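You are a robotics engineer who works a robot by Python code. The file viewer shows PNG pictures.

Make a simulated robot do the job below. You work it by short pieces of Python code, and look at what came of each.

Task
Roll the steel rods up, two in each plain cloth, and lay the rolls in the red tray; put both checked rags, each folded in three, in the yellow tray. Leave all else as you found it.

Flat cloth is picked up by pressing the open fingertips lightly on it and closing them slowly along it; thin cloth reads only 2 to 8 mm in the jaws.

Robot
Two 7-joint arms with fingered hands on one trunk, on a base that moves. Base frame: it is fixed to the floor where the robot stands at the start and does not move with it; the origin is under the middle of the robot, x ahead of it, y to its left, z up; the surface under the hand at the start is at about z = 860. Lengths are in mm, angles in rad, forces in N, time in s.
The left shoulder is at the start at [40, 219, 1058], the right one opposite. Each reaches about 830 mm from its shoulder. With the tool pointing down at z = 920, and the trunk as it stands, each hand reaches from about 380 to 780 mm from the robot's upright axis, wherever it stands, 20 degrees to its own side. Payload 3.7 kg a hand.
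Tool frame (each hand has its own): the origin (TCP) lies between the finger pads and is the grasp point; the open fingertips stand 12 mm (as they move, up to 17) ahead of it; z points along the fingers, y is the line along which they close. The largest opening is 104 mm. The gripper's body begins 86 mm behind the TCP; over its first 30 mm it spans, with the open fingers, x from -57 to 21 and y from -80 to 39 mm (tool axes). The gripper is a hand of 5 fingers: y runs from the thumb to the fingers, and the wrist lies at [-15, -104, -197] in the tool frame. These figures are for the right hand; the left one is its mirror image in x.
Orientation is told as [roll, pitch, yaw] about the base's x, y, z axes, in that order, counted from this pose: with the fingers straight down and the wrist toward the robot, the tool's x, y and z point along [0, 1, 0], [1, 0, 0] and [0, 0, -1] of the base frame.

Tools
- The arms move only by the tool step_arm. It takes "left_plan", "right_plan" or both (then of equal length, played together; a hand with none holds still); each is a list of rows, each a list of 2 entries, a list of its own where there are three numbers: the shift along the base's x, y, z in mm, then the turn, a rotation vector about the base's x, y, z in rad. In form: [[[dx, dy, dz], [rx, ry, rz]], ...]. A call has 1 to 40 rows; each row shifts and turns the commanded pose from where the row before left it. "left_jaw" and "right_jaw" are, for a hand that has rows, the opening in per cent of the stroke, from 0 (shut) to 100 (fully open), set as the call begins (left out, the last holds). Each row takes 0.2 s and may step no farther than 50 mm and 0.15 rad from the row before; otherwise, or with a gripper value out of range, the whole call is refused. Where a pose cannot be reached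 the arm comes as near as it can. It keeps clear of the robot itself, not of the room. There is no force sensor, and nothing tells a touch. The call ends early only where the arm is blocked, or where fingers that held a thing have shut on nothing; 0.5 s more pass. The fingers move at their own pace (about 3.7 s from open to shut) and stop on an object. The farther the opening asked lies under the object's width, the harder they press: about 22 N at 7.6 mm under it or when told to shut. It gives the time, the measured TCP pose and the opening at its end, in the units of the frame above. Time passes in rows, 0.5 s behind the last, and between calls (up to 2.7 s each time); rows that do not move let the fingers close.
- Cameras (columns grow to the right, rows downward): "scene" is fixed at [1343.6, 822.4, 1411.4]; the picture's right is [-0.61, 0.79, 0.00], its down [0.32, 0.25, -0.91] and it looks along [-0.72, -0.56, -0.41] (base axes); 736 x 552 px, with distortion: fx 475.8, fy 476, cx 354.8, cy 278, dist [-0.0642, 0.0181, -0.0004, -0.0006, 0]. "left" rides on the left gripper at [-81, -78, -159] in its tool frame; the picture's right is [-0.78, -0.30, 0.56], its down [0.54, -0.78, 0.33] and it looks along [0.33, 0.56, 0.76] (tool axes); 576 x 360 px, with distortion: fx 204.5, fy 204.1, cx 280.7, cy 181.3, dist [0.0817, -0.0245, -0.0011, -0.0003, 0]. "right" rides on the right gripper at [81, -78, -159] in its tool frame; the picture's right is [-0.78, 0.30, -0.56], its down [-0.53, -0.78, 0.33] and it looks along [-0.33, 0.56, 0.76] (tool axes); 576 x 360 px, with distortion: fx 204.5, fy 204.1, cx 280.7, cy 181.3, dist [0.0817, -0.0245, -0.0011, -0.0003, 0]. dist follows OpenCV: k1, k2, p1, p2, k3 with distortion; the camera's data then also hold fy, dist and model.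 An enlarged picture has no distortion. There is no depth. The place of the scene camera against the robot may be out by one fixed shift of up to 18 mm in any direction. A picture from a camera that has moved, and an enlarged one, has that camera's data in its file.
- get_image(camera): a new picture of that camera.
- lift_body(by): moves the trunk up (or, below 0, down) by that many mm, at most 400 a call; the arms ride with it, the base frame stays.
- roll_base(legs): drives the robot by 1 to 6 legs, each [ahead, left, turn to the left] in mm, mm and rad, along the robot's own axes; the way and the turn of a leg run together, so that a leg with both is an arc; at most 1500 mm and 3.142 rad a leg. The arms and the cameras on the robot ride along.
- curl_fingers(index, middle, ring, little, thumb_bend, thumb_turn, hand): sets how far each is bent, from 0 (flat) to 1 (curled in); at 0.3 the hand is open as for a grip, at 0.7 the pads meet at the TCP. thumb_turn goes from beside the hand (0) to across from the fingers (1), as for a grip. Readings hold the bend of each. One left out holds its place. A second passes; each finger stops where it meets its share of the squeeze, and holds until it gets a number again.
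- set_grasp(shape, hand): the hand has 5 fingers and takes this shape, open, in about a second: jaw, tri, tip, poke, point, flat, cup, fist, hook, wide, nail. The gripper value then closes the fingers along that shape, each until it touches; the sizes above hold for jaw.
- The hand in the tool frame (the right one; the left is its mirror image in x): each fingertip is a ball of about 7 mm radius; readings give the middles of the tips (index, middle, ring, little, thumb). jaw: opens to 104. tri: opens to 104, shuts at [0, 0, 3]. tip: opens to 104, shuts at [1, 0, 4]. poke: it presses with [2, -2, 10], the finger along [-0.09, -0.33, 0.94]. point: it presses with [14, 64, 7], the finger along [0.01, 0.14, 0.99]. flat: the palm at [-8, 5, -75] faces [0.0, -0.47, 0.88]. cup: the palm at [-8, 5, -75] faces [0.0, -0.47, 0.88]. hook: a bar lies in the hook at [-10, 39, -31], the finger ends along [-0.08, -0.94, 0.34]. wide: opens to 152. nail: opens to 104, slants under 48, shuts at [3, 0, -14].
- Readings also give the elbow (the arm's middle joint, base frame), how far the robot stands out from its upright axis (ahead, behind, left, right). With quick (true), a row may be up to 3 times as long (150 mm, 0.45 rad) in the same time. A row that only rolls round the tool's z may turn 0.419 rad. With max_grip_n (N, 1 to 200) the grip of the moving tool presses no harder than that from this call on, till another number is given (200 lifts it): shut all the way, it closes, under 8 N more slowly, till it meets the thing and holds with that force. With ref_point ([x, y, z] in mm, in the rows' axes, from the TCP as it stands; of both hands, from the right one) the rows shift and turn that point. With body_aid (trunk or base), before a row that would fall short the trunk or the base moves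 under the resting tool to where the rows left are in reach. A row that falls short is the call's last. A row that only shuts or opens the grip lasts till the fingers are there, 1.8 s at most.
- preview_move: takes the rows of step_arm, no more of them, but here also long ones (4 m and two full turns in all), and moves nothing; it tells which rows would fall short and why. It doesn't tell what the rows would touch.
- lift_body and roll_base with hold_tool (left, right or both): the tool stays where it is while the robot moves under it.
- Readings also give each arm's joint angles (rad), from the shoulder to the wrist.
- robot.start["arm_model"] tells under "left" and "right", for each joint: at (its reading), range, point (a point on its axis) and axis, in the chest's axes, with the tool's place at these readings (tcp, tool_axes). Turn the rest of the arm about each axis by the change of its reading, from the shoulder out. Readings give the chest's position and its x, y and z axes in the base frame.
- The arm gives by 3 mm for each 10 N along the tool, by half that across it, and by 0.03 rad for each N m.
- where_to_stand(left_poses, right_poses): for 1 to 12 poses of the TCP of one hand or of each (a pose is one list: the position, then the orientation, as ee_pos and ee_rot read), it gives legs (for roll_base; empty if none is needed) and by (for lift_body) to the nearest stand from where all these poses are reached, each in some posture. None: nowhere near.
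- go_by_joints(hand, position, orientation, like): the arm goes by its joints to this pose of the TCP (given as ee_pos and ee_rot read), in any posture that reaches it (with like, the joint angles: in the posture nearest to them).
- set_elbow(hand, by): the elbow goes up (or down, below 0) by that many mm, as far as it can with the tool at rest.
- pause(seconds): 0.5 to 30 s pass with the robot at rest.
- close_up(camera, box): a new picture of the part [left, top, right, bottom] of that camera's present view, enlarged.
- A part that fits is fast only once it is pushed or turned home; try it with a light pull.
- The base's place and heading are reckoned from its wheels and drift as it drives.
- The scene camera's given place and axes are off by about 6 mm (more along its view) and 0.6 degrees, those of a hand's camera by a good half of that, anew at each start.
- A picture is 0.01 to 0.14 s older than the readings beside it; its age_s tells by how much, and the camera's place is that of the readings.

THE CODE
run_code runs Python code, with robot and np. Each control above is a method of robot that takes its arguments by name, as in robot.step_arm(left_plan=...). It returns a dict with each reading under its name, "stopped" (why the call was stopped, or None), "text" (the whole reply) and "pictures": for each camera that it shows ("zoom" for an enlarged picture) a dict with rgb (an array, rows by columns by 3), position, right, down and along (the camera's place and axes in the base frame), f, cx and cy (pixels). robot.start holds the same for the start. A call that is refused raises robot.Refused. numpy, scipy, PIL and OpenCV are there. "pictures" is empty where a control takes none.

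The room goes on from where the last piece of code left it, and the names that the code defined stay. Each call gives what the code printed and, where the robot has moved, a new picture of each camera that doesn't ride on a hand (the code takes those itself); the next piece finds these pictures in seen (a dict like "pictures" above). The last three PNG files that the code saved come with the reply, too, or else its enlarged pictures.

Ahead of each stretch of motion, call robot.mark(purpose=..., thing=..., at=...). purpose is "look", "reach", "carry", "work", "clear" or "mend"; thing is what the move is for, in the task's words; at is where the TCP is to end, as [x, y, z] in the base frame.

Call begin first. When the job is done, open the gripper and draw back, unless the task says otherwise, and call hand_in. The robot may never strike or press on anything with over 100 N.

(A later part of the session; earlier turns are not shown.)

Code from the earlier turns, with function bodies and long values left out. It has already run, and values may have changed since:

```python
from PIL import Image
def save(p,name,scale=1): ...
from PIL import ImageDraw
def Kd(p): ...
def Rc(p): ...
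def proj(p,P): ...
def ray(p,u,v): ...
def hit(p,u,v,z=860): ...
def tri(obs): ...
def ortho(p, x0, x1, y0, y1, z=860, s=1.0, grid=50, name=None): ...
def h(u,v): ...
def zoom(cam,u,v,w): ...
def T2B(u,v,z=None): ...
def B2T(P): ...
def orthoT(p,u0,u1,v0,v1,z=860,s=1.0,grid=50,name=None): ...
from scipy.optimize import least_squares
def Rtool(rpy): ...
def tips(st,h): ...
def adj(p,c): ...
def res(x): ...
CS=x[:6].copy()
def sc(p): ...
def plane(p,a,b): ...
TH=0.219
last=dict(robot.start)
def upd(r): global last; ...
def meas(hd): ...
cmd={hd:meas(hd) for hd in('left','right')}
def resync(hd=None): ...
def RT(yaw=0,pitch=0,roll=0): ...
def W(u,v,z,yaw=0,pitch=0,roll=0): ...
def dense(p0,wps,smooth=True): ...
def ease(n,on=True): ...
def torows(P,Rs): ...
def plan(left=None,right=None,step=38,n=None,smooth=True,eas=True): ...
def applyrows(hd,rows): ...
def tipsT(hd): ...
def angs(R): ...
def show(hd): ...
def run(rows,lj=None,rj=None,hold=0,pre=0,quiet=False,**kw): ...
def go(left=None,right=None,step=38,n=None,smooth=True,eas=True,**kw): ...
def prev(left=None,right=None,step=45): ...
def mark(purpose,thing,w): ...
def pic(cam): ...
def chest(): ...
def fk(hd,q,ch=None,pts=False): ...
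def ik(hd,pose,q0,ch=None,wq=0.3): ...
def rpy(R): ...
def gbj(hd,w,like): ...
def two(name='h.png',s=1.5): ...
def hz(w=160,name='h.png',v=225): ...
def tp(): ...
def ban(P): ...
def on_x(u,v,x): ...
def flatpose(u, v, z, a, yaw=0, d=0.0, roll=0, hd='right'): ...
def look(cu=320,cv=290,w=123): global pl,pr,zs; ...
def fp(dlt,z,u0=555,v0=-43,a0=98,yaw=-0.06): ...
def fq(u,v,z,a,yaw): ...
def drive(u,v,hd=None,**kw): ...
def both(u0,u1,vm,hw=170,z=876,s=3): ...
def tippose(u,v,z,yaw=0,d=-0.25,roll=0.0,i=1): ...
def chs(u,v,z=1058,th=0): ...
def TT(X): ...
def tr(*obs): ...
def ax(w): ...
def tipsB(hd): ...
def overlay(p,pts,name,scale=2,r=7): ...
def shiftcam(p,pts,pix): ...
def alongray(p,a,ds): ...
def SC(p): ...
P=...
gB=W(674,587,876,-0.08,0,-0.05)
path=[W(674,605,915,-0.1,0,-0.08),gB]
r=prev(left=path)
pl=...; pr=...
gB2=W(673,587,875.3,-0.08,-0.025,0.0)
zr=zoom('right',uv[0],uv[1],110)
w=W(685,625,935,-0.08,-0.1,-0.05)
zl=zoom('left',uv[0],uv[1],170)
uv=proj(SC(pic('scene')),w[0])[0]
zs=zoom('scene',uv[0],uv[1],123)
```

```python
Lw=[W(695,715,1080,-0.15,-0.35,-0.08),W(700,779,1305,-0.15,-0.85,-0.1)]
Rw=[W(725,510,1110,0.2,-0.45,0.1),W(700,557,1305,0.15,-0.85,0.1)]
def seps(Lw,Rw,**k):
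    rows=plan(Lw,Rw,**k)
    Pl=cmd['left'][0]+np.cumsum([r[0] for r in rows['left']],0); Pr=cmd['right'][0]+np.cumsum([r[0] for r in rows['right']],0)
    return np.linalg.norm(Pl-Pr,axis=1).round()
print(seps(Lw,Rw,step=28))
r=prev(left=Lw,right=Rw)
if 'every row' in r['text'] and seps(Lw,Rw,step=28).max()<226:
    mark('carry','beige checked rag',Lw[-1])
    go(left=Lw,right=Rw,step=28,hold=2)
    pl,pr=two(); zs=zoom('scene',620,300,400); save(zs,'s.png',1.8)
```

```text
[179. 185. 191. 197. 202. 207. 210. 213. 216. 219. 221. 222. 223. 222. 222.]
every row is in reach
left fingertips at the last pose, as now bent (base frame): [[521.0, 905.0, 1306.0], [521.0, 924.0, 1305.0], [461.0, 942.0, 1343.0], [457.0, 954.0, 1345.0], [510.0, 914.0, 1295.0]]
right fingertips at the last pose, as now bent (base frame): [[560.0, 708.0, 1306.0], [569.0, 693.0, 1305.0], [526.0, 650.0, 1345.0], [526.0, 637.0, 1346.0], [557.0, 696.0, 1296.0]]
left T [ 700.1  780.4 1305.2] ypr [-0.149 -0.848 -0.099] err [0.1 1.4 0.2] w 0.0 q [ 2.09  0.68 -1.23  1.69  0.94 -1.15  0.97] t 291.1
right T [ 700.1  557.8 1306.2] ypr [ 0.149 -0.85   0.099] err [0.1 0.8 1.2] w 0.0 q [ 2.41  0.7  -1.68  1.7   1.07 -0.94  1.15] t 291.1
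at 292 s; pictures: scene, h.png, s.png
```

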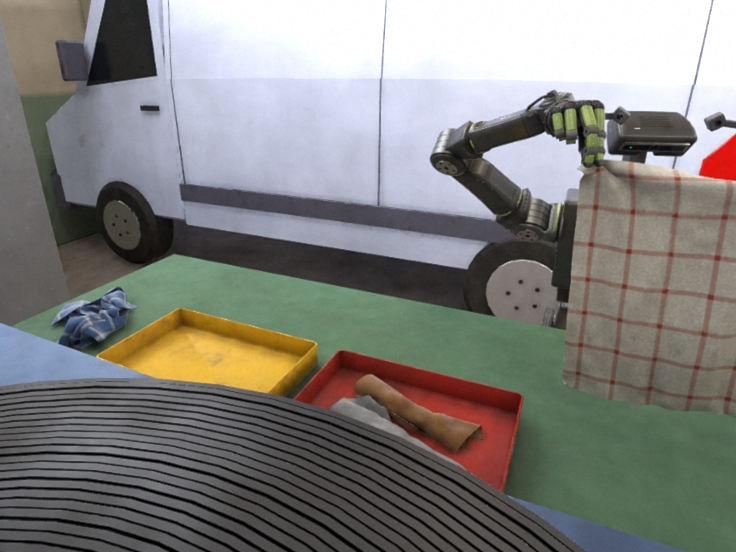

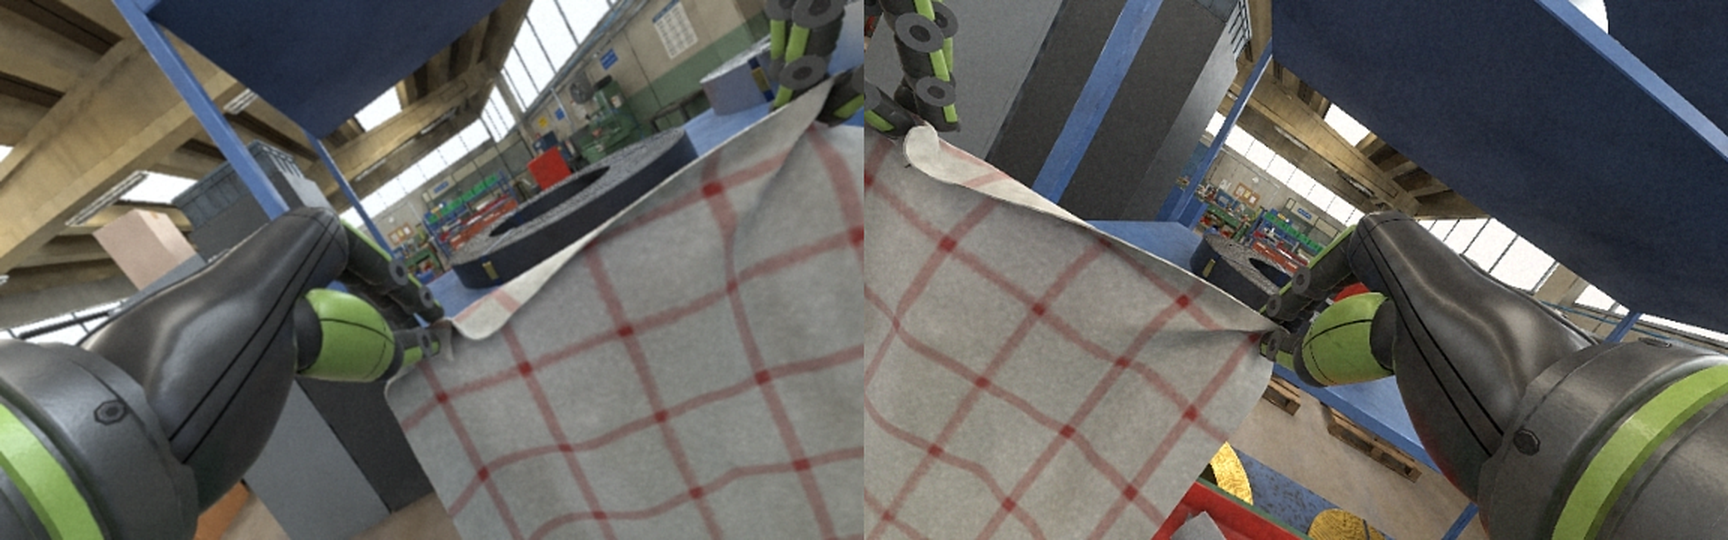

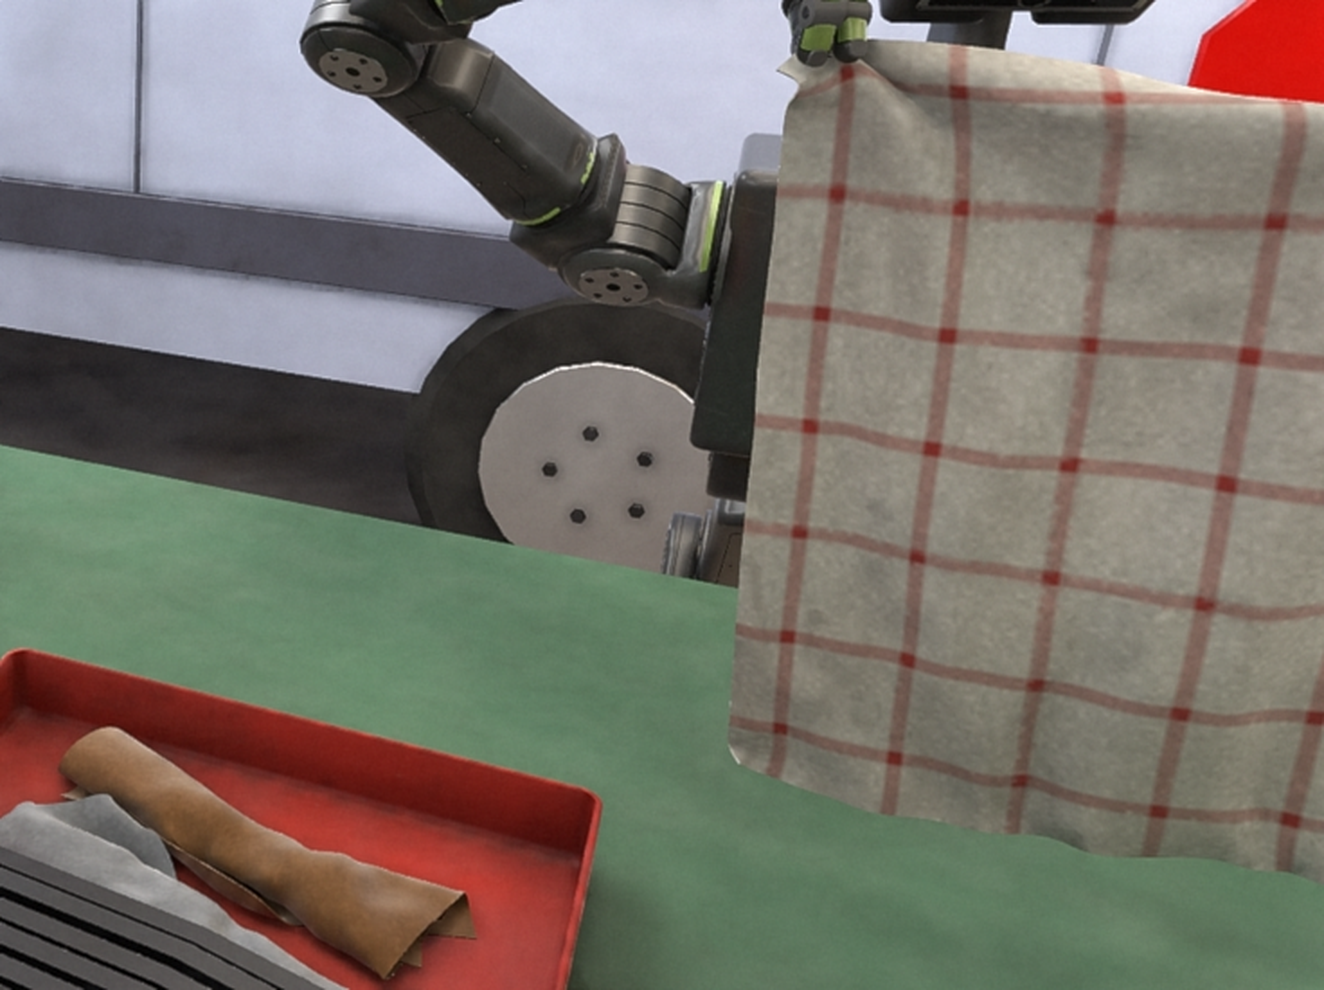

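```python
def hitu(p,px,py,u):
    r=ray(p,px,py); n=np.array([np.cos(TH),np.sin(TH),0]); t=(u-p['position']@n)/(r@n); return p['position']+t*r
S3=SC(zs)
for n,a in [('x11',(848,72)),('x12',(838,192)),('x13',(822,314)),('x17',(780,728)),('b1',(774,778)),('top2',(958,45)),('x21',(959,92)),('x27',(895,758)),('b2',(888,815)),('x37',(1020,780)),('b3',(1014,833)),('x47',(1158,812)),('b4',(1152,856)),('x57',(1292,820)),('b5',(1285,870)),('x42',(1276,222)),('e2',(778,190))]:
    print(n,TT(hitu(S3,a[0]/1.8,a[1]/1.8,705)))
print(np.round(proj(S3,meas('right')[0])*1.8))
```

```text
x11 [ 705.   573.  1289.1]
x12 [ 705.   579.  1234.6]
x13 [ 705.   583.1 1175.6]
x17 [705.  604.7 946.2]
b1 [705.  607.2 914.7]
top2 [ 705.   613.4 1303.9]
x21 [ 705.   618.  1283.9]
x27 [705.  659.7 943.9]
b2 [705.  663.3 908.9]
x37 [705.  715.  947.7]
b3 [705.  719.3 916.2]
x47 [705.  773.5 947.3]
b4 [705.  777.2 921.9]
x57 [705.  823.8 959.3]
b5 [705.  828.4 931.4]
x42 [ 705.   743.7 1240.2]
e2 [ 705.   553.9 1232.8]
[[819.  29.]]
at 292 s; pictures: none, as the robot has not moved
```

```python
import time
def sim(path,Lg=20,mu=0.4,muc=0.6,Lh=383,N=30,speed=110,th=3.0,snap=None,x0=None):
    ds=Lh/N; g=9810.; m=ds; B=g*Lg**3; EA=g*400/0.01; dt=4e-4; kc=g*60/0.3
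    path=np.array(path,float); seg=np.linalg.norm(np.diff(path,axis=0),axis=1); T=np.r_[0,np.cumsum(seg/speed)]
    s=np.arange(N+1)*ds
    X=np.c_[np.full(N+1,path[0,0]),path[0,1]-Lh+s]
    low=X[:,1]<1.5; X[low,0]-=(1.5-X[low,1]); X[low,1]=1.5
    V=np.zeros_like(X); out=[]; I,J=np.meshgrid(np.arange(N+1),np.arange(N),indexing='ij'); mask=(np.abs(I-J-0.5)>1.6); k=1
    for it in range(int((T[-1]+0.4)/dt)):
        t=it*dt; X[-1]=[np.interp(t,T,path[:,0]),np.interp(t,T,path[:,1])]
        E=np.diff(X,axis=0); l=np.hypot(E[:,0],E[:,1]); U=E/l[:,None]; F=np.zeros_like(X); F[:,1]-=m*g
        dv=(np.diff(V,axis=0)*U).sum(1); f=(EA*(l/ds-1)+3000*dv)[:,None]*U; F[:-1]+=f; F[1:]-=f
        a=np.arctan2(U[:-1,0]*U[1:,1]-U[:-1,1]*U[1:,0],(U[:-1]*U[1:]).sum(1)); M=B*a/ds; Nn=np.c_[-U[:,1],U[:,0]]/l[:,None]
        f1=-M[:,None]*Nn[:-1]; f2=-M[:,None]*Nn[1:]; F[:-2]+=f1; F[2:]+=f2; F[1:-1]-=f1+f2
        pen=np.maximum(1.5-X[:,1],0); Nf=np.maximum(kc*pen-2000*V[:,1]*(pen>0),0); F[:,1]+=Nf; F[:,0]-=np.clip(V[:,0]*m/dt*0.5,-mu*Nf,mu*Nf)
        if it%25==0:
            D=X[:,None]-X[None,:-1]; tt=np.clip((D*U[None]).sum(2)/l,0,1); dd=np.linalg.norm(D-tt[...,None]*E[None],axis=2); ci,cj=np.nonzero((dd<th+4)&mask)
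        if len(ci):
            D=X[ci]-X[cj]; tt=np.clip((D*U[cj]).sum(1)/l[cj],0,1); R=D-tt[:,None]*E[cj]; d=np.hypot(R[:,0],R[:,1])+1e-9; n=R/d[:,None]; Nf=kc*0.5*np.maximum(th-d,0)
            rv=V[ci]-V[cj]*(1-tt[:,None])-V[cj+1]*tt[:,None]; tg=np.c_[-n[:,1],n[:,0]]; ft=-np.clip((rv*tg).sum(1)*m/dt*0.08,-muc*Nf,muc*Nf)
            f=Nf[:,None]*n+ft[:,None]*tg; np.add.at(F,ci,f); np.add.at(F,cj,-f*(1-tt[:,None])); np.add.at(F,cj+1,-f*tt[:,None])
        V=(V+F/m*dt)*(1-6*dt); V[-1]=0; X=X+V*dt
        if k<len(T) and t>=T[k]: out.append(X.copy()); k+=1
    out.append(X.copy()); return out
def report(X,Lh=383):
    s=np.linspace(0,Lh,len(X)); n=len(X); i1=np.argmax(X[:n*6//10,0]); i2=i1+np.argmin(X[i1:,0])
    return f'hem {X[0,0]:.0f} fold1 u {X[i1,0]:.0f} s {s[i1]:.0f} fold2 u {X[i2,0]:.0f} s {s[i2]:.0f} top {X[-1,0]:.0f}'
def draw(outs,name='sim.png'):
    im=Image.new('RGB',(1500,330*((len(outs)+2)//3)),'white'); d=ImageDraw.Draw(im)
    for k,o in enumerate(outs):
        ox,oy=(k%3)*500+150,(k//3)*330+320
        for x in (0,133): d.line([(ox+x*1.6,oy),(ox+x*1.6,oy-300)],fill=(200,200,200))
        for j,X in enumerate(o): d.line([(ox+p[0]*1.6,max(oy-p[1]*1.6,oy-318)) for p in X],fill=[(255,0,0),(0,150,0),(0,0,255),(255,150,0),(150,0,150),(0,150,150)][j%6] if j<len(o)-1 else (0,0,0),width=1 if j<len(o)-1 else 2)
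    im.save(name)
t0=time.time(); outs=[]
P0=[(-20,350),(50,350),(140,262),(-5,130),(116,28)]
for Lg in (14,20,26):
    for mu in (0.25,0.6):
        o=sim(P0,Lg,mu); outs.append(o); print(Lg,mu,report(o[-1]),round(time.time()-t0))
draw(outs)
```

```text
14 0.25 hem -31 fold1 u 123 s 153 fold2 u 15 s 268 top 116 1
14 0.6 hem -43 fold1 u 122 s 166 fold2 u 24 s 281 top 116 2
20 0.25 hem -33 fold1 u 122 s 166 fold2 u 22 s 268 top 116 4
20 0.6 hem -44 fold1 u 120 s 166 fold2 u 22 s 281 top 116 5
26 0.25 hem -35 fold1 u 128 s 166 fold2 u 29 s 281 top 116 6
26 0.6 hem -46 fold1 u 125 s 179 fold2 u 30 s 294 top 116 7
at 292 s; pictures: sim.png
```

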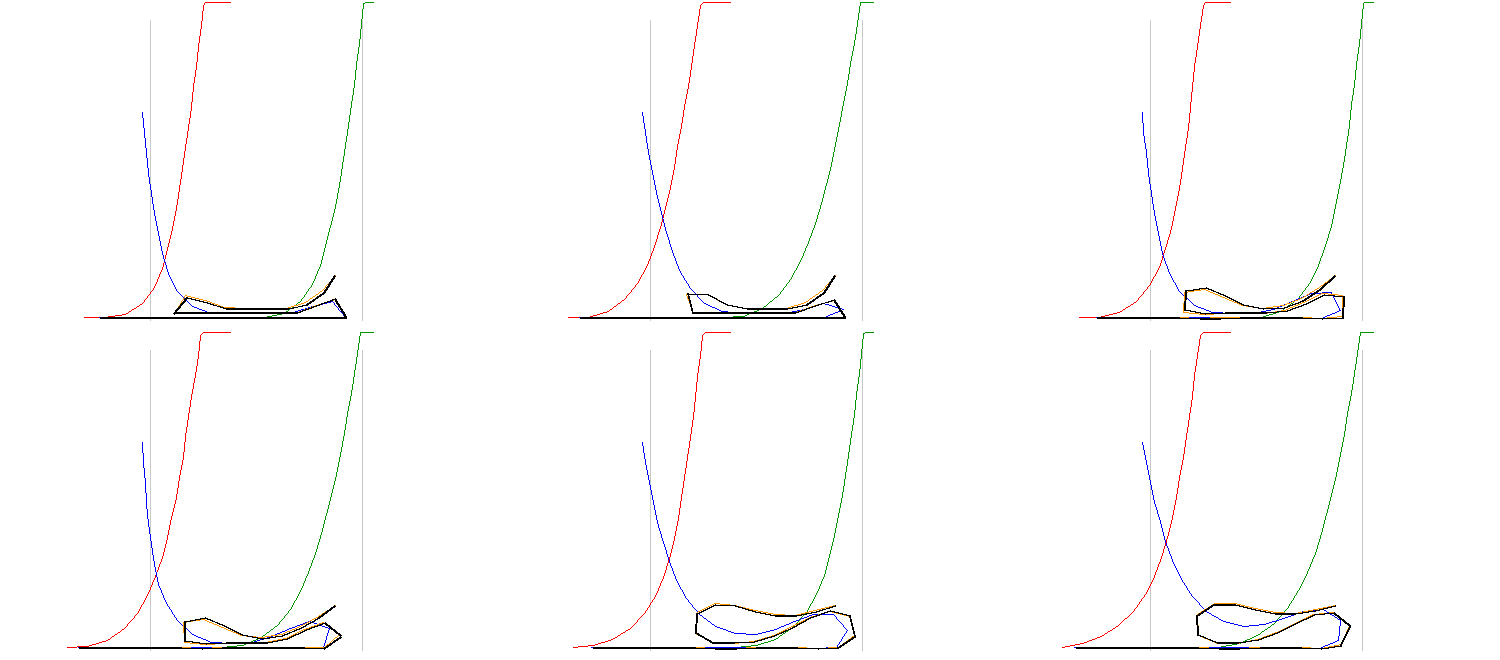

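```python
def metrics(X):
    n=len(X); i1=np.argmax(X[:n*6//10,0]); i2=i1+np.argmin(X[i1:,0])
    a=X[i1,0]-X[0,0]; b=X[i1,0]-X[i2,0]; c=X[-1,0]+17-X[i2,0]
    return np.round([X[0,0],X[i1,0],X[i2,0],X[-1,0]+17,a,b,c])
cands={'a':[(-20,350),(75,350),(130,292),(-25,135),(112,28)],
       'b':[(-20,350),(80,350),(135,300),(-25,140),(112,28)],
       'c':[(-20,350),(80,350),(130,300),(40,215),(-25,128),(40,75),(112,28)],
       'd':[(-20,345),(85,345),(128,290),(50,225),(-25,135),(45,85),(112,28)]}
outs=[]
for n,P0 in cands.items():
    for Lg,mu in ((14,0.3),(20,0.3),(20,0.6)):
        o=sim(P0,Lg,mu); outs.append(o); print(n,Lg,mu,metrics(o[-1]))
draw(outs)
```

```text
a 14 0.3 [ -7. 120.   4. 129. 128. 116. 125.]
a 20 0.3 [-10. 123.   7. 129. 133. 116. 122.]
a 20 0.6 [-21. 117.   6. 129. 138. 112. 123.]
b 14 0.3 [ -0. 127.   7. 129. 128. 120. 122.]
b 20 0.3 [ -2. 124.   5. 129. 126. 119. 124.]
b 20 0.6 [-13. 120.   6. 129. 133. 114. 123.]
c 14 0.3 [ -1. 126.   5. 129. 128. 121. 124.]
c 20 0.3 [ -3. 123.   3. 129. 126. 120. 126.]
c 20 0.6 [-15. 121.   6. 129. 135. 114. 123.]
d 14 0.3 [ -5. 122.   1. 129. 128. 121. 128.]
d 20 0.3 [ -7. 120.   3. 129. 127. 117. 126.]
d 20 0.6 [-18. 117.   5. 129. 136. 112. 124.]
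at 292 s; pictures: sim.png
```

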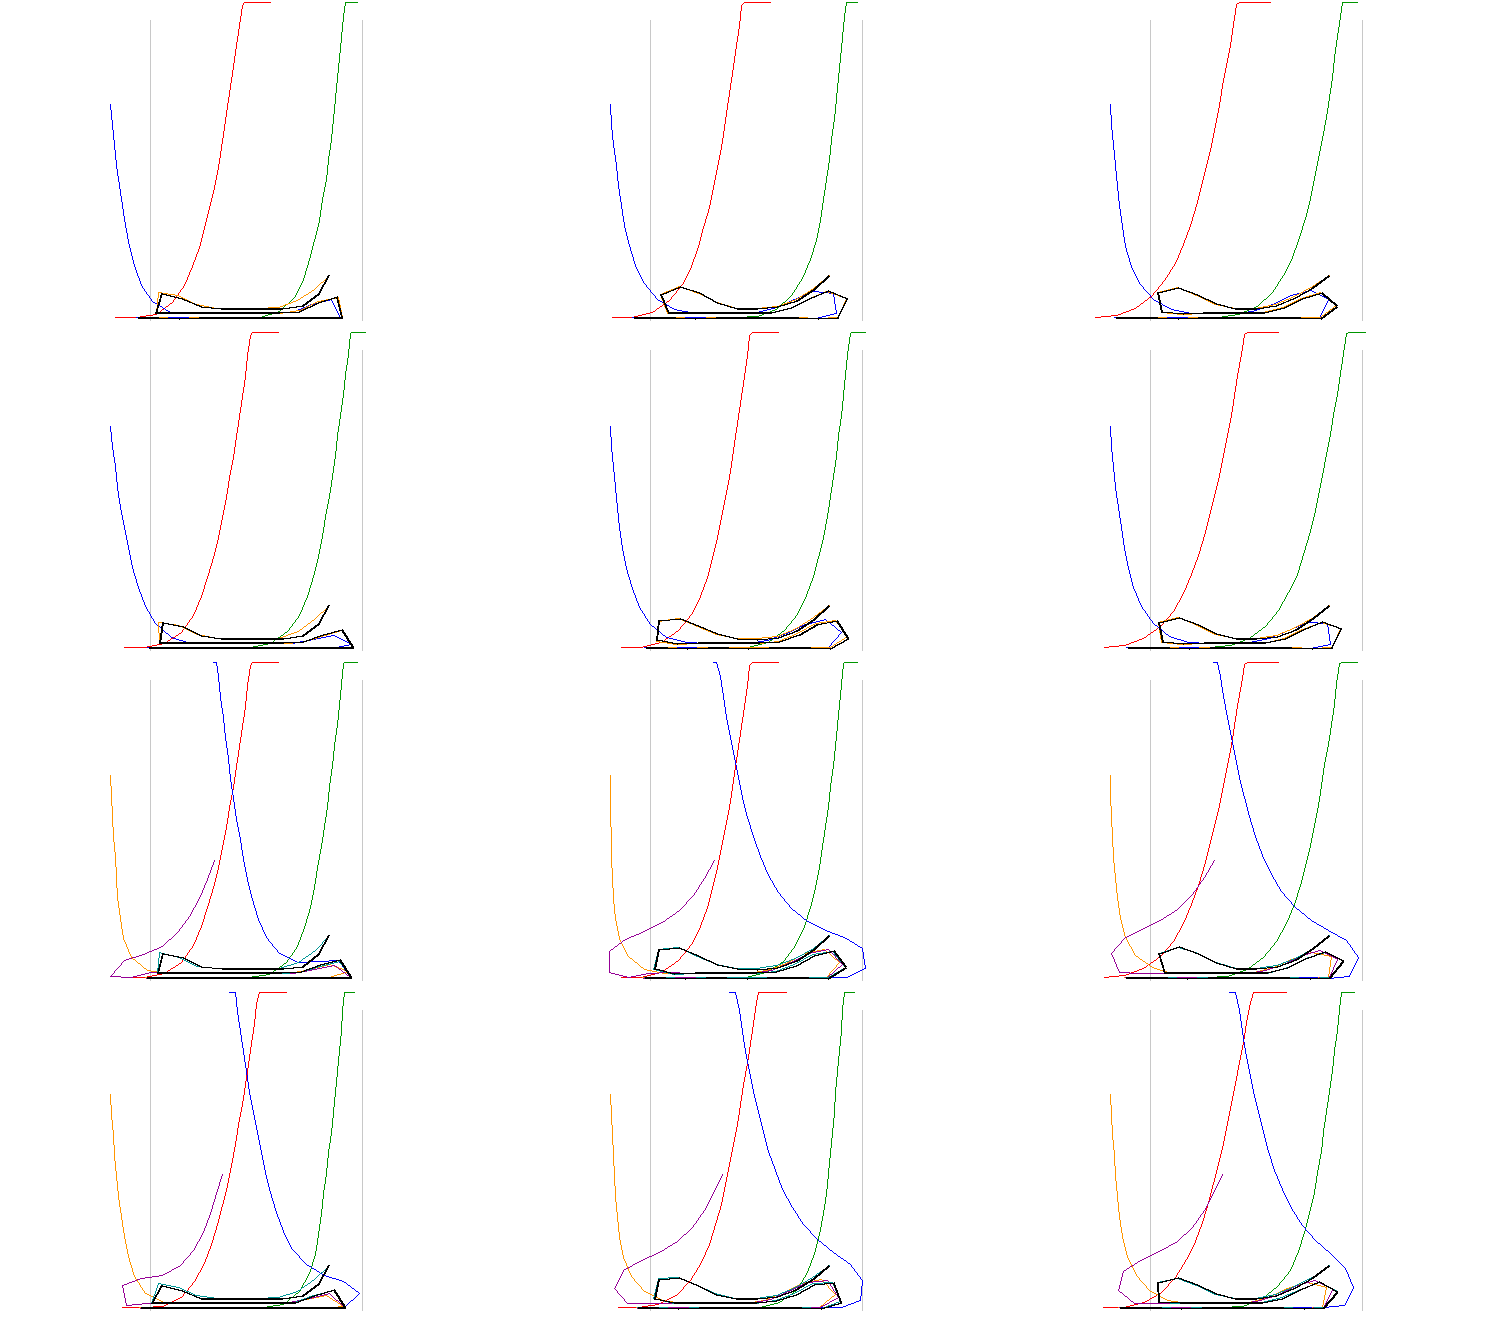

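```python
Lw=[W(668,779,1264,-0.15,-0.8,-0.1)]; Rw=[W(668,557,1278,0.15,-0.8,0.1)]
r=prev(left=Lw,right=Rw)
if 'every row' in r['text']:
    mark('carry','beige checked rag to the yellow tray',W(743,22,1264))
    go(left=Lw,right=Rw,step=22)
    drive(215,-89)
    pl,pr=two(); zs=zoom('scene',270,260,330); save(zs,'s.png',1.8)
```

```text
every row is in reach
left fingertips at the last pose, as now bent (base frame): [[488.0, 897.0, 1264.0], [489.0, 916.0, 1264.0], [431.0, 934.0, 1305.0], [428.0, 947.0, 1307.0], [478.0, 907.0, 1254.0]]
right fingertips at the last pose, as now bent (base frame): [[529.0, 701.0, 1278.0], [537.0, 686.0, 1277.0], [496.0, 643.0, 1321.0], [497.0, 630.0, 1322.0], [525.0, 688.0, 1269.0]]
left T [ 667.3  780.8 1263.7] ypr [-0.14  -0.805 -0.106] err [-0.7  1.8 -0.3] w 0.0 q [ 2.07  0.76 -1.25  1.88  0.95 -1.22  1.09] t 294.5
right T [ 667.6  557.9 1279.7] ypr [ 0.146 -0.799  0.101] err [-0.4  0.9  1.7] w 0.0 q [ 2.43  0.76 -1.66  1.84  1.09 -1.02  1.2 ] t 294.5
leg [  73.766 -757.867   -0.004] at [ 206.4 -110.3] -0.01 None [560.0, 400.0, 500.0, 490.0]
left T [ 745.1   -0.8 1263.8] ypr [-0.16  -0.803 -0.106] err [0. 0. 0.] w 0.0 q [ 2.07  0.76 -1.25  1.88  0.95 -1.22  1.08] t 298.9
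right T [ 741.  -223.2 1279.6] ypr [ 0.13  -0.798  0.1  ] err [0. 0. 0.] w 0.0 q [ 2.43  0.76 -1.66  1.84  1.1  -1.03  1.2 ] t 298.9
at 300 s; pictures: scene, h.png, s.png
```

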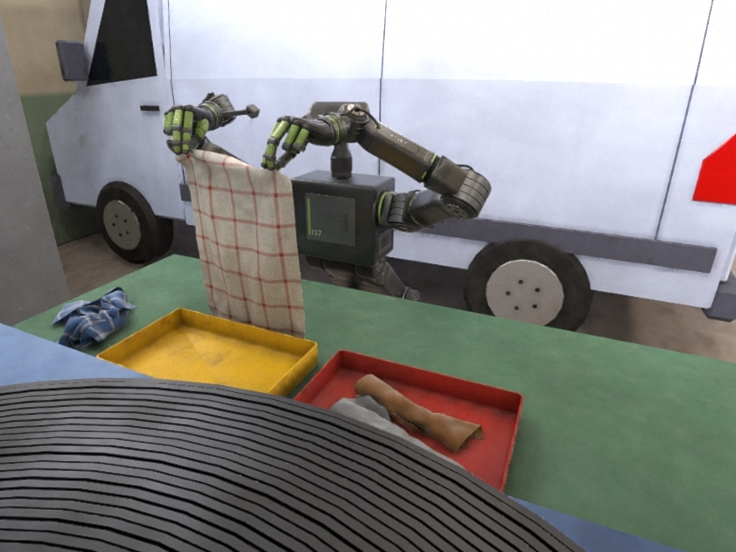

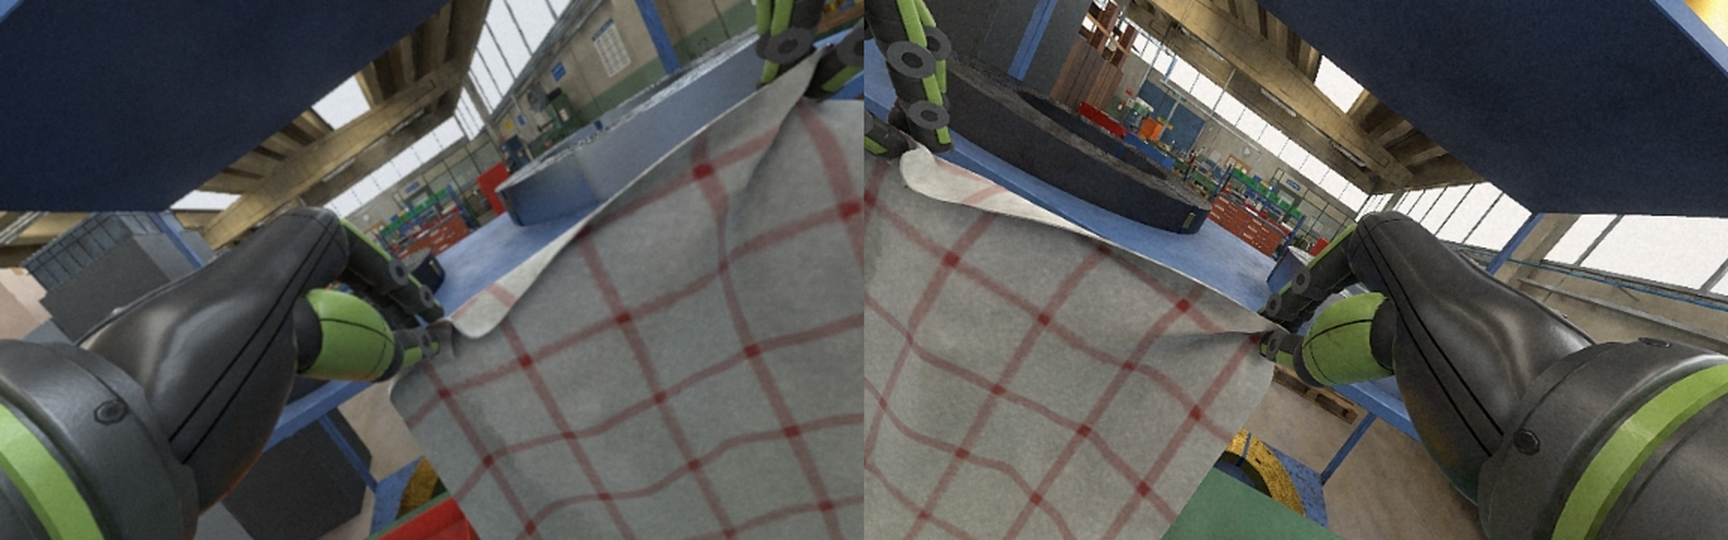

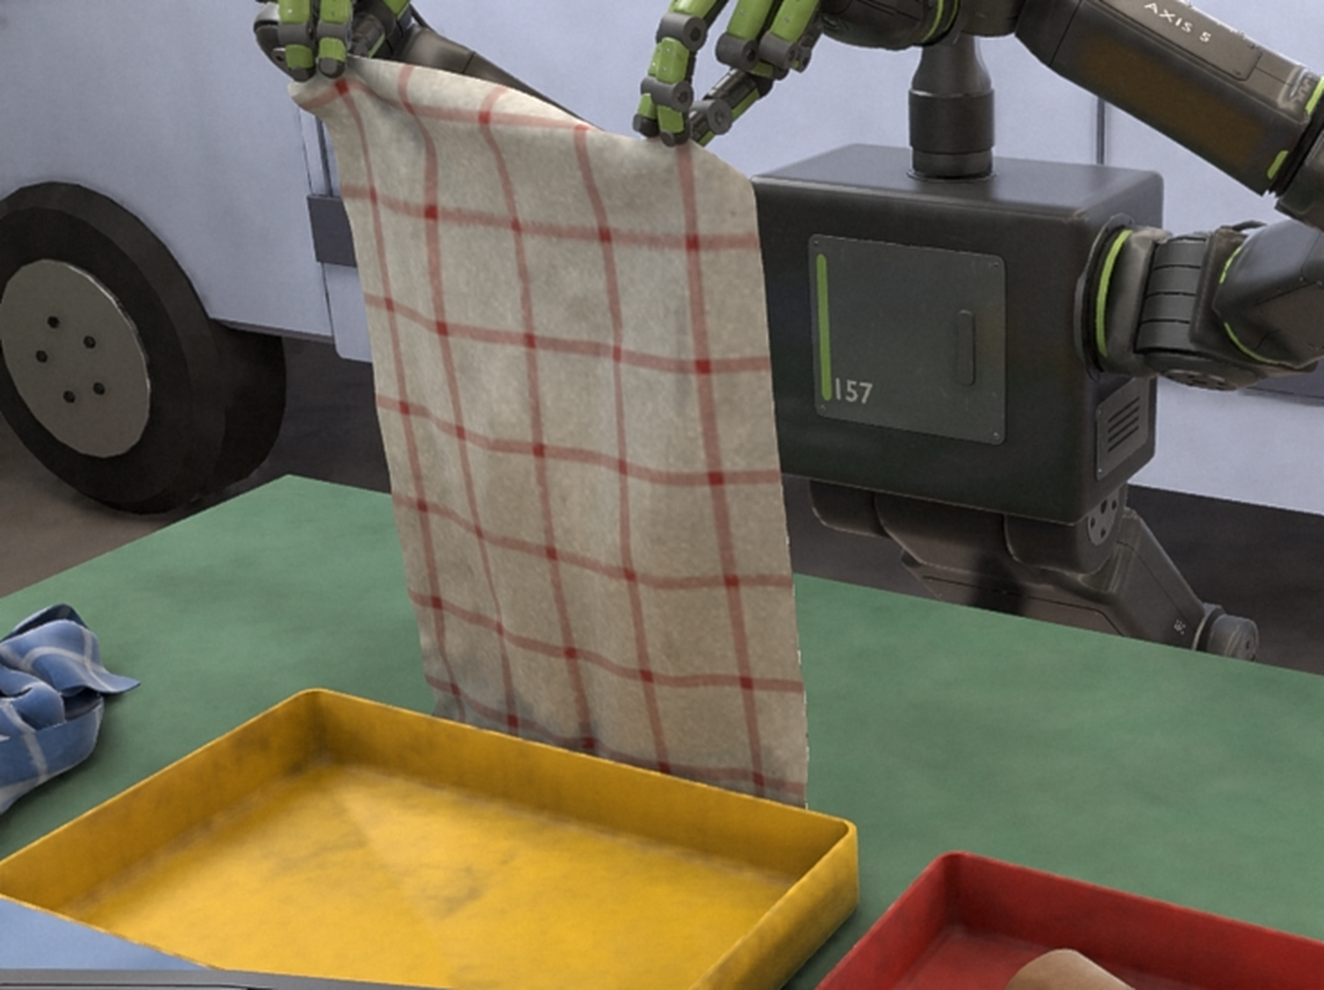

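```python
S=sc(zs); tl=tipsB('left'); trr=tipsB('right')
print([(proj(S,t)[0]*1.8).round() for t in tl+trr])
obs=[(647,126),(674,131),(330,66),(303,68)]; pts=[tl[0],tl[1],trr[0],trr[1]]
def fxy(d):
    return np.concatenate([proj(S,X+np.r_[T2B(d[0],d[1]),0])[0]*1.8-np.array(o) for X,o in zip(pts,obs)])
s_=least_squares(fxy,[0,0]); print('hands are at told +',s_.x.round(1),fxy(s_.x).round(1))
for n,a in [('nr',(313,689)),('nl',(856,824))]: print(n,TT(hit(S,a[0]/1.8,a[1]/1.8,914)))
a=orthoT(pl,850,1150,-50,450,z=864,s=1.6); b=orthoT(pr,850,1150,-600,-100,z=864,s=1.6)
im=Image.new('RGB',(1600,480)); im.paste(a,(0,0)); im.paste(b,(800,0)); im.save('o.png')
orthoT(sc(pic('scene')),700,1150,-500,300,z=914,s=1.6,name='o2.png');
```

```text
[array([647., 121.]), array([672., 126.]), array([677., 140.]), array([329.,  60.]), array([298.,  63.]), array([324.,  74.])]
hands are at told + [8.  7.6] [ 3.6 -1.1  2.  -0.6 -0.9 -2.7 -5.2 -2.2]
nr [ 768.3 -267.7  914. ]
nl [765.7  99.7 914. ]
at 301 s; pictures: o.png, o2.png
```

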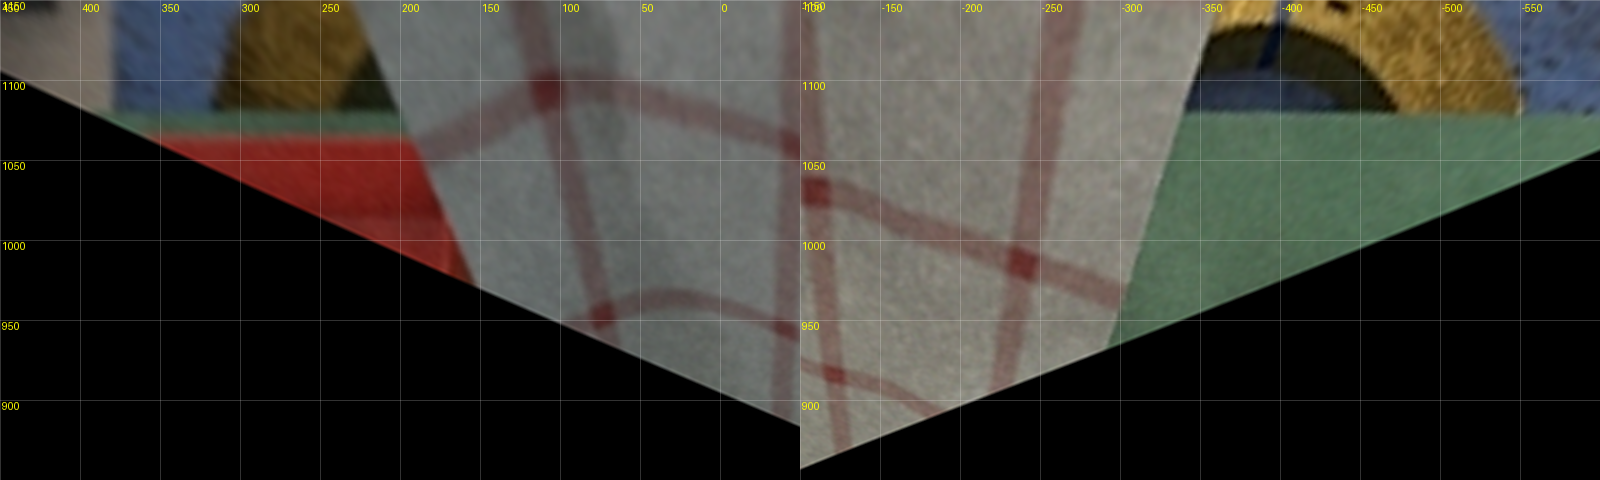

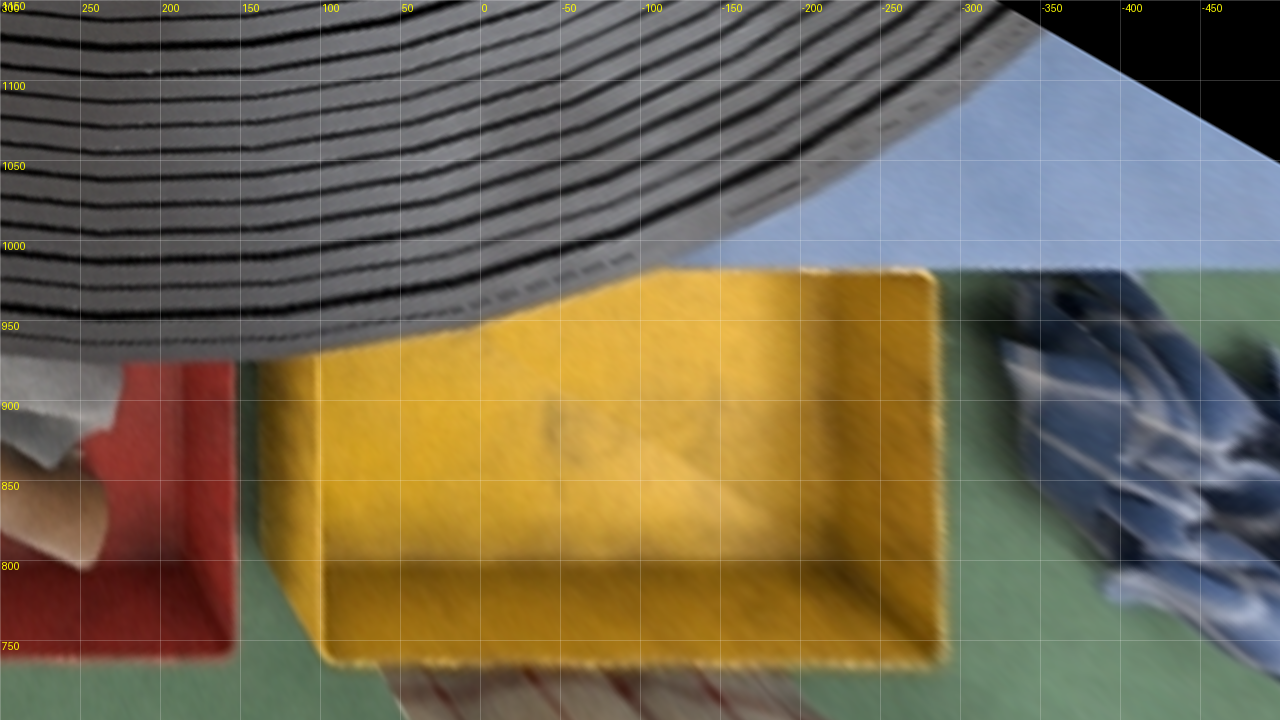

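```python
print(CS)
sf=pic('scene'); print({k:v for k,v in sf.items() if k!='rgb'}); print({k:v for k,v in zs.items() if k!='rgb'})
for n,a in [('nr',(313,689)),('nl',(856,824))]:
    X=hit(zs,a[0]/1.8,a[1]/1.8,914); print(n,TT(X),proj(sf,X), TT(hit(S,a[0]/1.8,a[1]/1.8,914)))
for a in [(183,308.5),(317,343.5)]: print(TT(hit(sf,*a,914)),TT(hit(sc(sf),*a,914)))
im=Image.fromarray(sf['rgb']).crop((90,280,340,400)).resize((1500,720),Image.BICUBIC); im.save('o.png')
```

```text
[-0.039 14.419  8.419 -0.006  0.009 -0.002]
{'position': array([1343.461,  836.819, 1419.819]), 'right': array([-0.611,  0.792,  0.001]), 'down': array([ 0.313,  0.243, -0.918]), 'along': array([-0.727, -0.56 , -0.396]), 'f': 475.8, 'cx': 354.8, 'cy': 278.0, 'fy': 476.0, 'dist': array([-0.064,  0.018, -0.   , -0.001,  0.   ]), 'model': 'radial', 'age_s': 0.075}
{'position': array([1343.5,  822.4, 1411.4]), 'right': array([-0.612,  0.791,  0.   ]), 'down': array([ 0.321,  0.249, -0.914]), 'along': array([-0.723, -0.56 , -0.406]), 'f': 1039.1, 'cx': 558.1, 'cy': 316.5, 'age_s': 0.092}
nr [ 798.1 -252.7  914. ] [[175.847 314.683]] [ 768.3 -267.7  914. ]
nl [793.1 100.4 914. ] [[310.614 349.129]] [765.7  99.7 914. ]
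[ 767.2 -260.3  914. ] [ 735.7 -276.3  914. ]
[768.8 101.3 914. ] [740.2 100.2 914. ]
at 301 s; pictures: o.png
```

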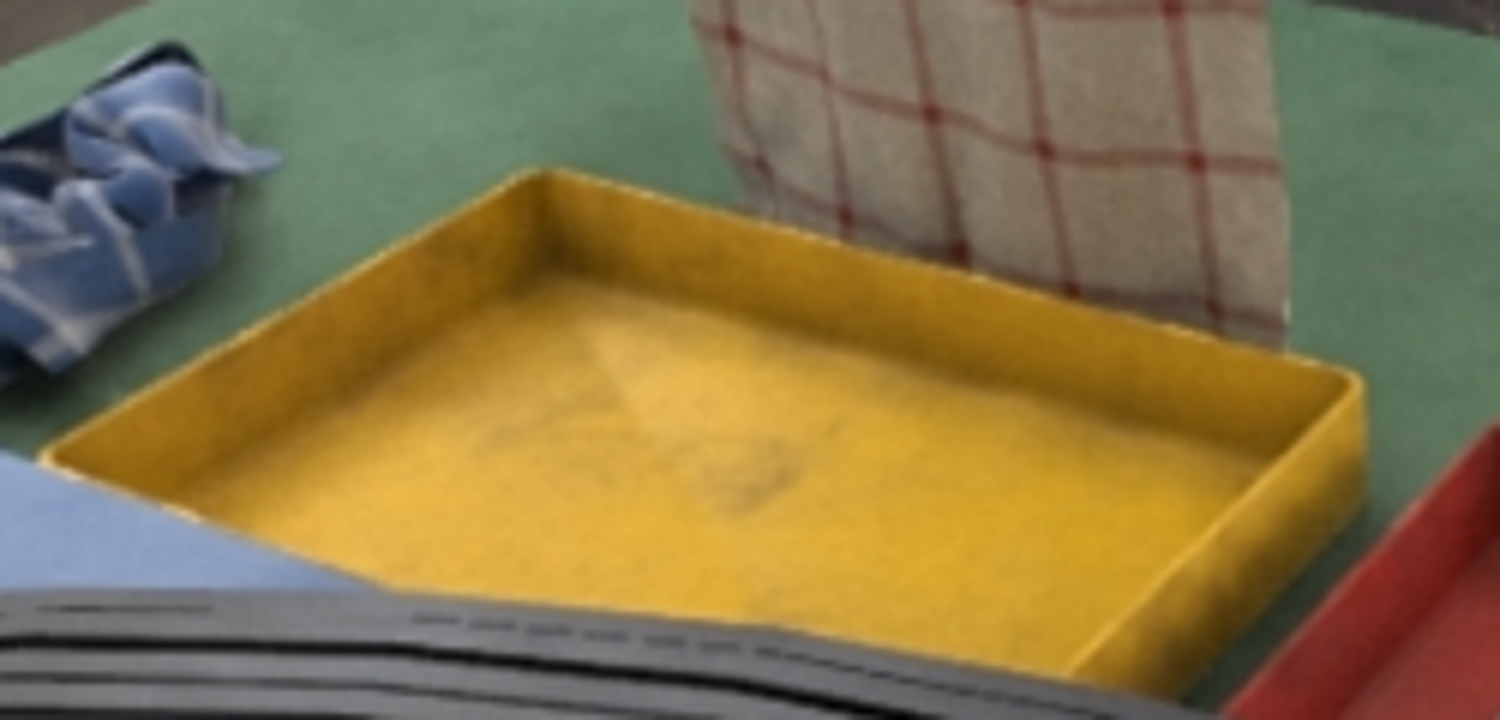

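```python
for n,a in [('x12',(372,196)),('x16',(437,603)),('x17',(456,690)),('x52',(692,243)),('x56',(747,683)),('x57',(758,778)),('x32',(516,225)),('x37',(588,743)),('L2',(760,243)),('L7',(806,785)),('R2',(345,190)),('R7',(428,680))]:
    print(n,TT(hitu(S,a[0]/1.8,a[1]/1.8,757)))
print(TT(hit(sf,90+42/6,280+458/6,914)))
```

```text
x12 [ 757.  -181.3 1213.5]
x16 [ 757.  -173.3  983.7]
x17 [ 757.  -167.6  929.9]
x52 [ 757.    15.5 1209. ]
x56 [757.   31.8 977.3]
x57 [757.   35.2 921.2]
x32 [ 757.   -89.3 1207.4]
x37 [757.  -76.3 916.5]
L2 [ 757.    53.8 1212.9]
L7 [757.   65.1 924.2]
R2 [ 757.  -199.2 1215. ]
R7 [ 757.  -187.7  932. ]
[ 999.5 -265.3  914. ]
at 301 s; pictures: none, as the robot has not moved
```

```python
vL,vR=-3,-225
def pair(u,z,p,dz=-14,du=0,dv=0,yw=0.15,rl=0.1): return W(u+du,vL+dv,z+dz,-yw,p,-rl),W(u,vR+dv,z,yw,p,rl)
ch=(np.array(last['chest position']),np.array(last['chest axes']).T)
for a in [(940,1217,-0.8),(995,1167,-0.85),(838,1007,-0.2),(973,897,-0.2),(973,897,-0.3),(965,900,-0.15)]:
    l,r_=pair(*a); o=[]
    for hd,w in(('left',l),('right',r_)):
        q,e=ik(hd,w,last[hd+'_joint angles'],ch); o.append((q.round(2).tolist(),round(e,1)))
    print(a,o)
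PP=[pair(800,1262,-0.8),pair(860,1230,-0.8),pair(938,1217,-0.8)]
Lw=[p[0] for p in PP]; Rw=[p[1] for p in PP]
r=prev(left=Lw,right=Rw)
if 'every row' in r['text']:
    mark('work','beige checked rag, lay the first third in the yellow tray',Rw[-1])
    go(left=Lw,right=Rw,step=18,hold=1)
    pl,pr=two(); zs=zoom('scene',200,320,260); save(zs,'s.png',1.8)
```

```text
(940, 1217, -0.8) [([1.86, 0.49, -1.36, 1.21, 0.83, -0.76, 0.86], np.float64(0.0)), ([2.09, 0.47, -1.75, 1.16, 1.05, -0.58, 0.96], np.float64(0.0))]
(995, 1167, -0.85) [([1.76, 0.4, -1.4, 1.01, 0.72, -0.55, 0.88], np.float64(0.0)), ([1.95, 0.37, -1.77, 0.95, 0.92, -0.4, 1.03], np.float64(0.0))]
(838, 1007, -0.2) [([1.71, 0.62, -1.44, 1.55, 1.11, -1.14, 0.9], np.float64(0.0)), ([1.99, 0.6, -1.81, 1.52, 1.34, -0.93, 0.93], np.float64(0.0))]
(973, 897, -0.2) [([1.48, 0.24, -1.33, 0.71, 1.14, -0.82, 0.41], np.float64(0.0)), ([1.6, 0.23, -1.6, 0.66, 1.42, -0.74, 0.38], np.float64(0.0))]
(973, 897, -0.3) [([1.48, 0.32, -1.42, 0.87, 1.05, -0.71, 0.59], np.float64(0.0)), ([1.62, 0.31, -1.73, 0.84, 1.32, -0.6, 0.59], np.float64(0.0))]
(965, 900, -0.15) [([1.5, 0.23, -1.32, 0.7, 1.16, -0.88, 0.39], np.float64(0.0)), ([1.61, 0.22, -1.59, 0.65, 1.44, -0.81, 0.36], np.float64(0.0))]
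every row is in reach
left fingertips at the last pose, as now bent (base frame): [[923.0, 191.0, 1203.0], [924.0, 210.0, 1203.0], [866.0, 228.0, 1244.0], [862.0, 240.0, 1246.0], [912.0, 200.0, 1193.0]]
right fingertips at the last pose, as now bent (base frame): [[963.0, -6.0, 1216.0], [972.0, -21.0, 1214.0], [931.0, -63.0, 1258.0], [931.0, -76.0, 1259.0], [960.0, -18.0, 1206.0]]
left T [ 938.5   -5.  1203.1] ypr [-0.148 -0.803 -0.104] err [ 0.5 -2.   0.1] w 0.0 q [ 1.85  0.49 -1.34  1.24  0.82 -0.78  0.86] t 304.4
right T [ 937.9 -225.7 1216.6] ypr [ 0.14  -0.798  0.107] err [-0.1 -0.7 -0.4] w 0.0 q [ 2.09  0.48 -1.73  1.18  1.03 -0.6   0.98] t 304.4
at 305 s; pictures: scene, h.png, s.png
```

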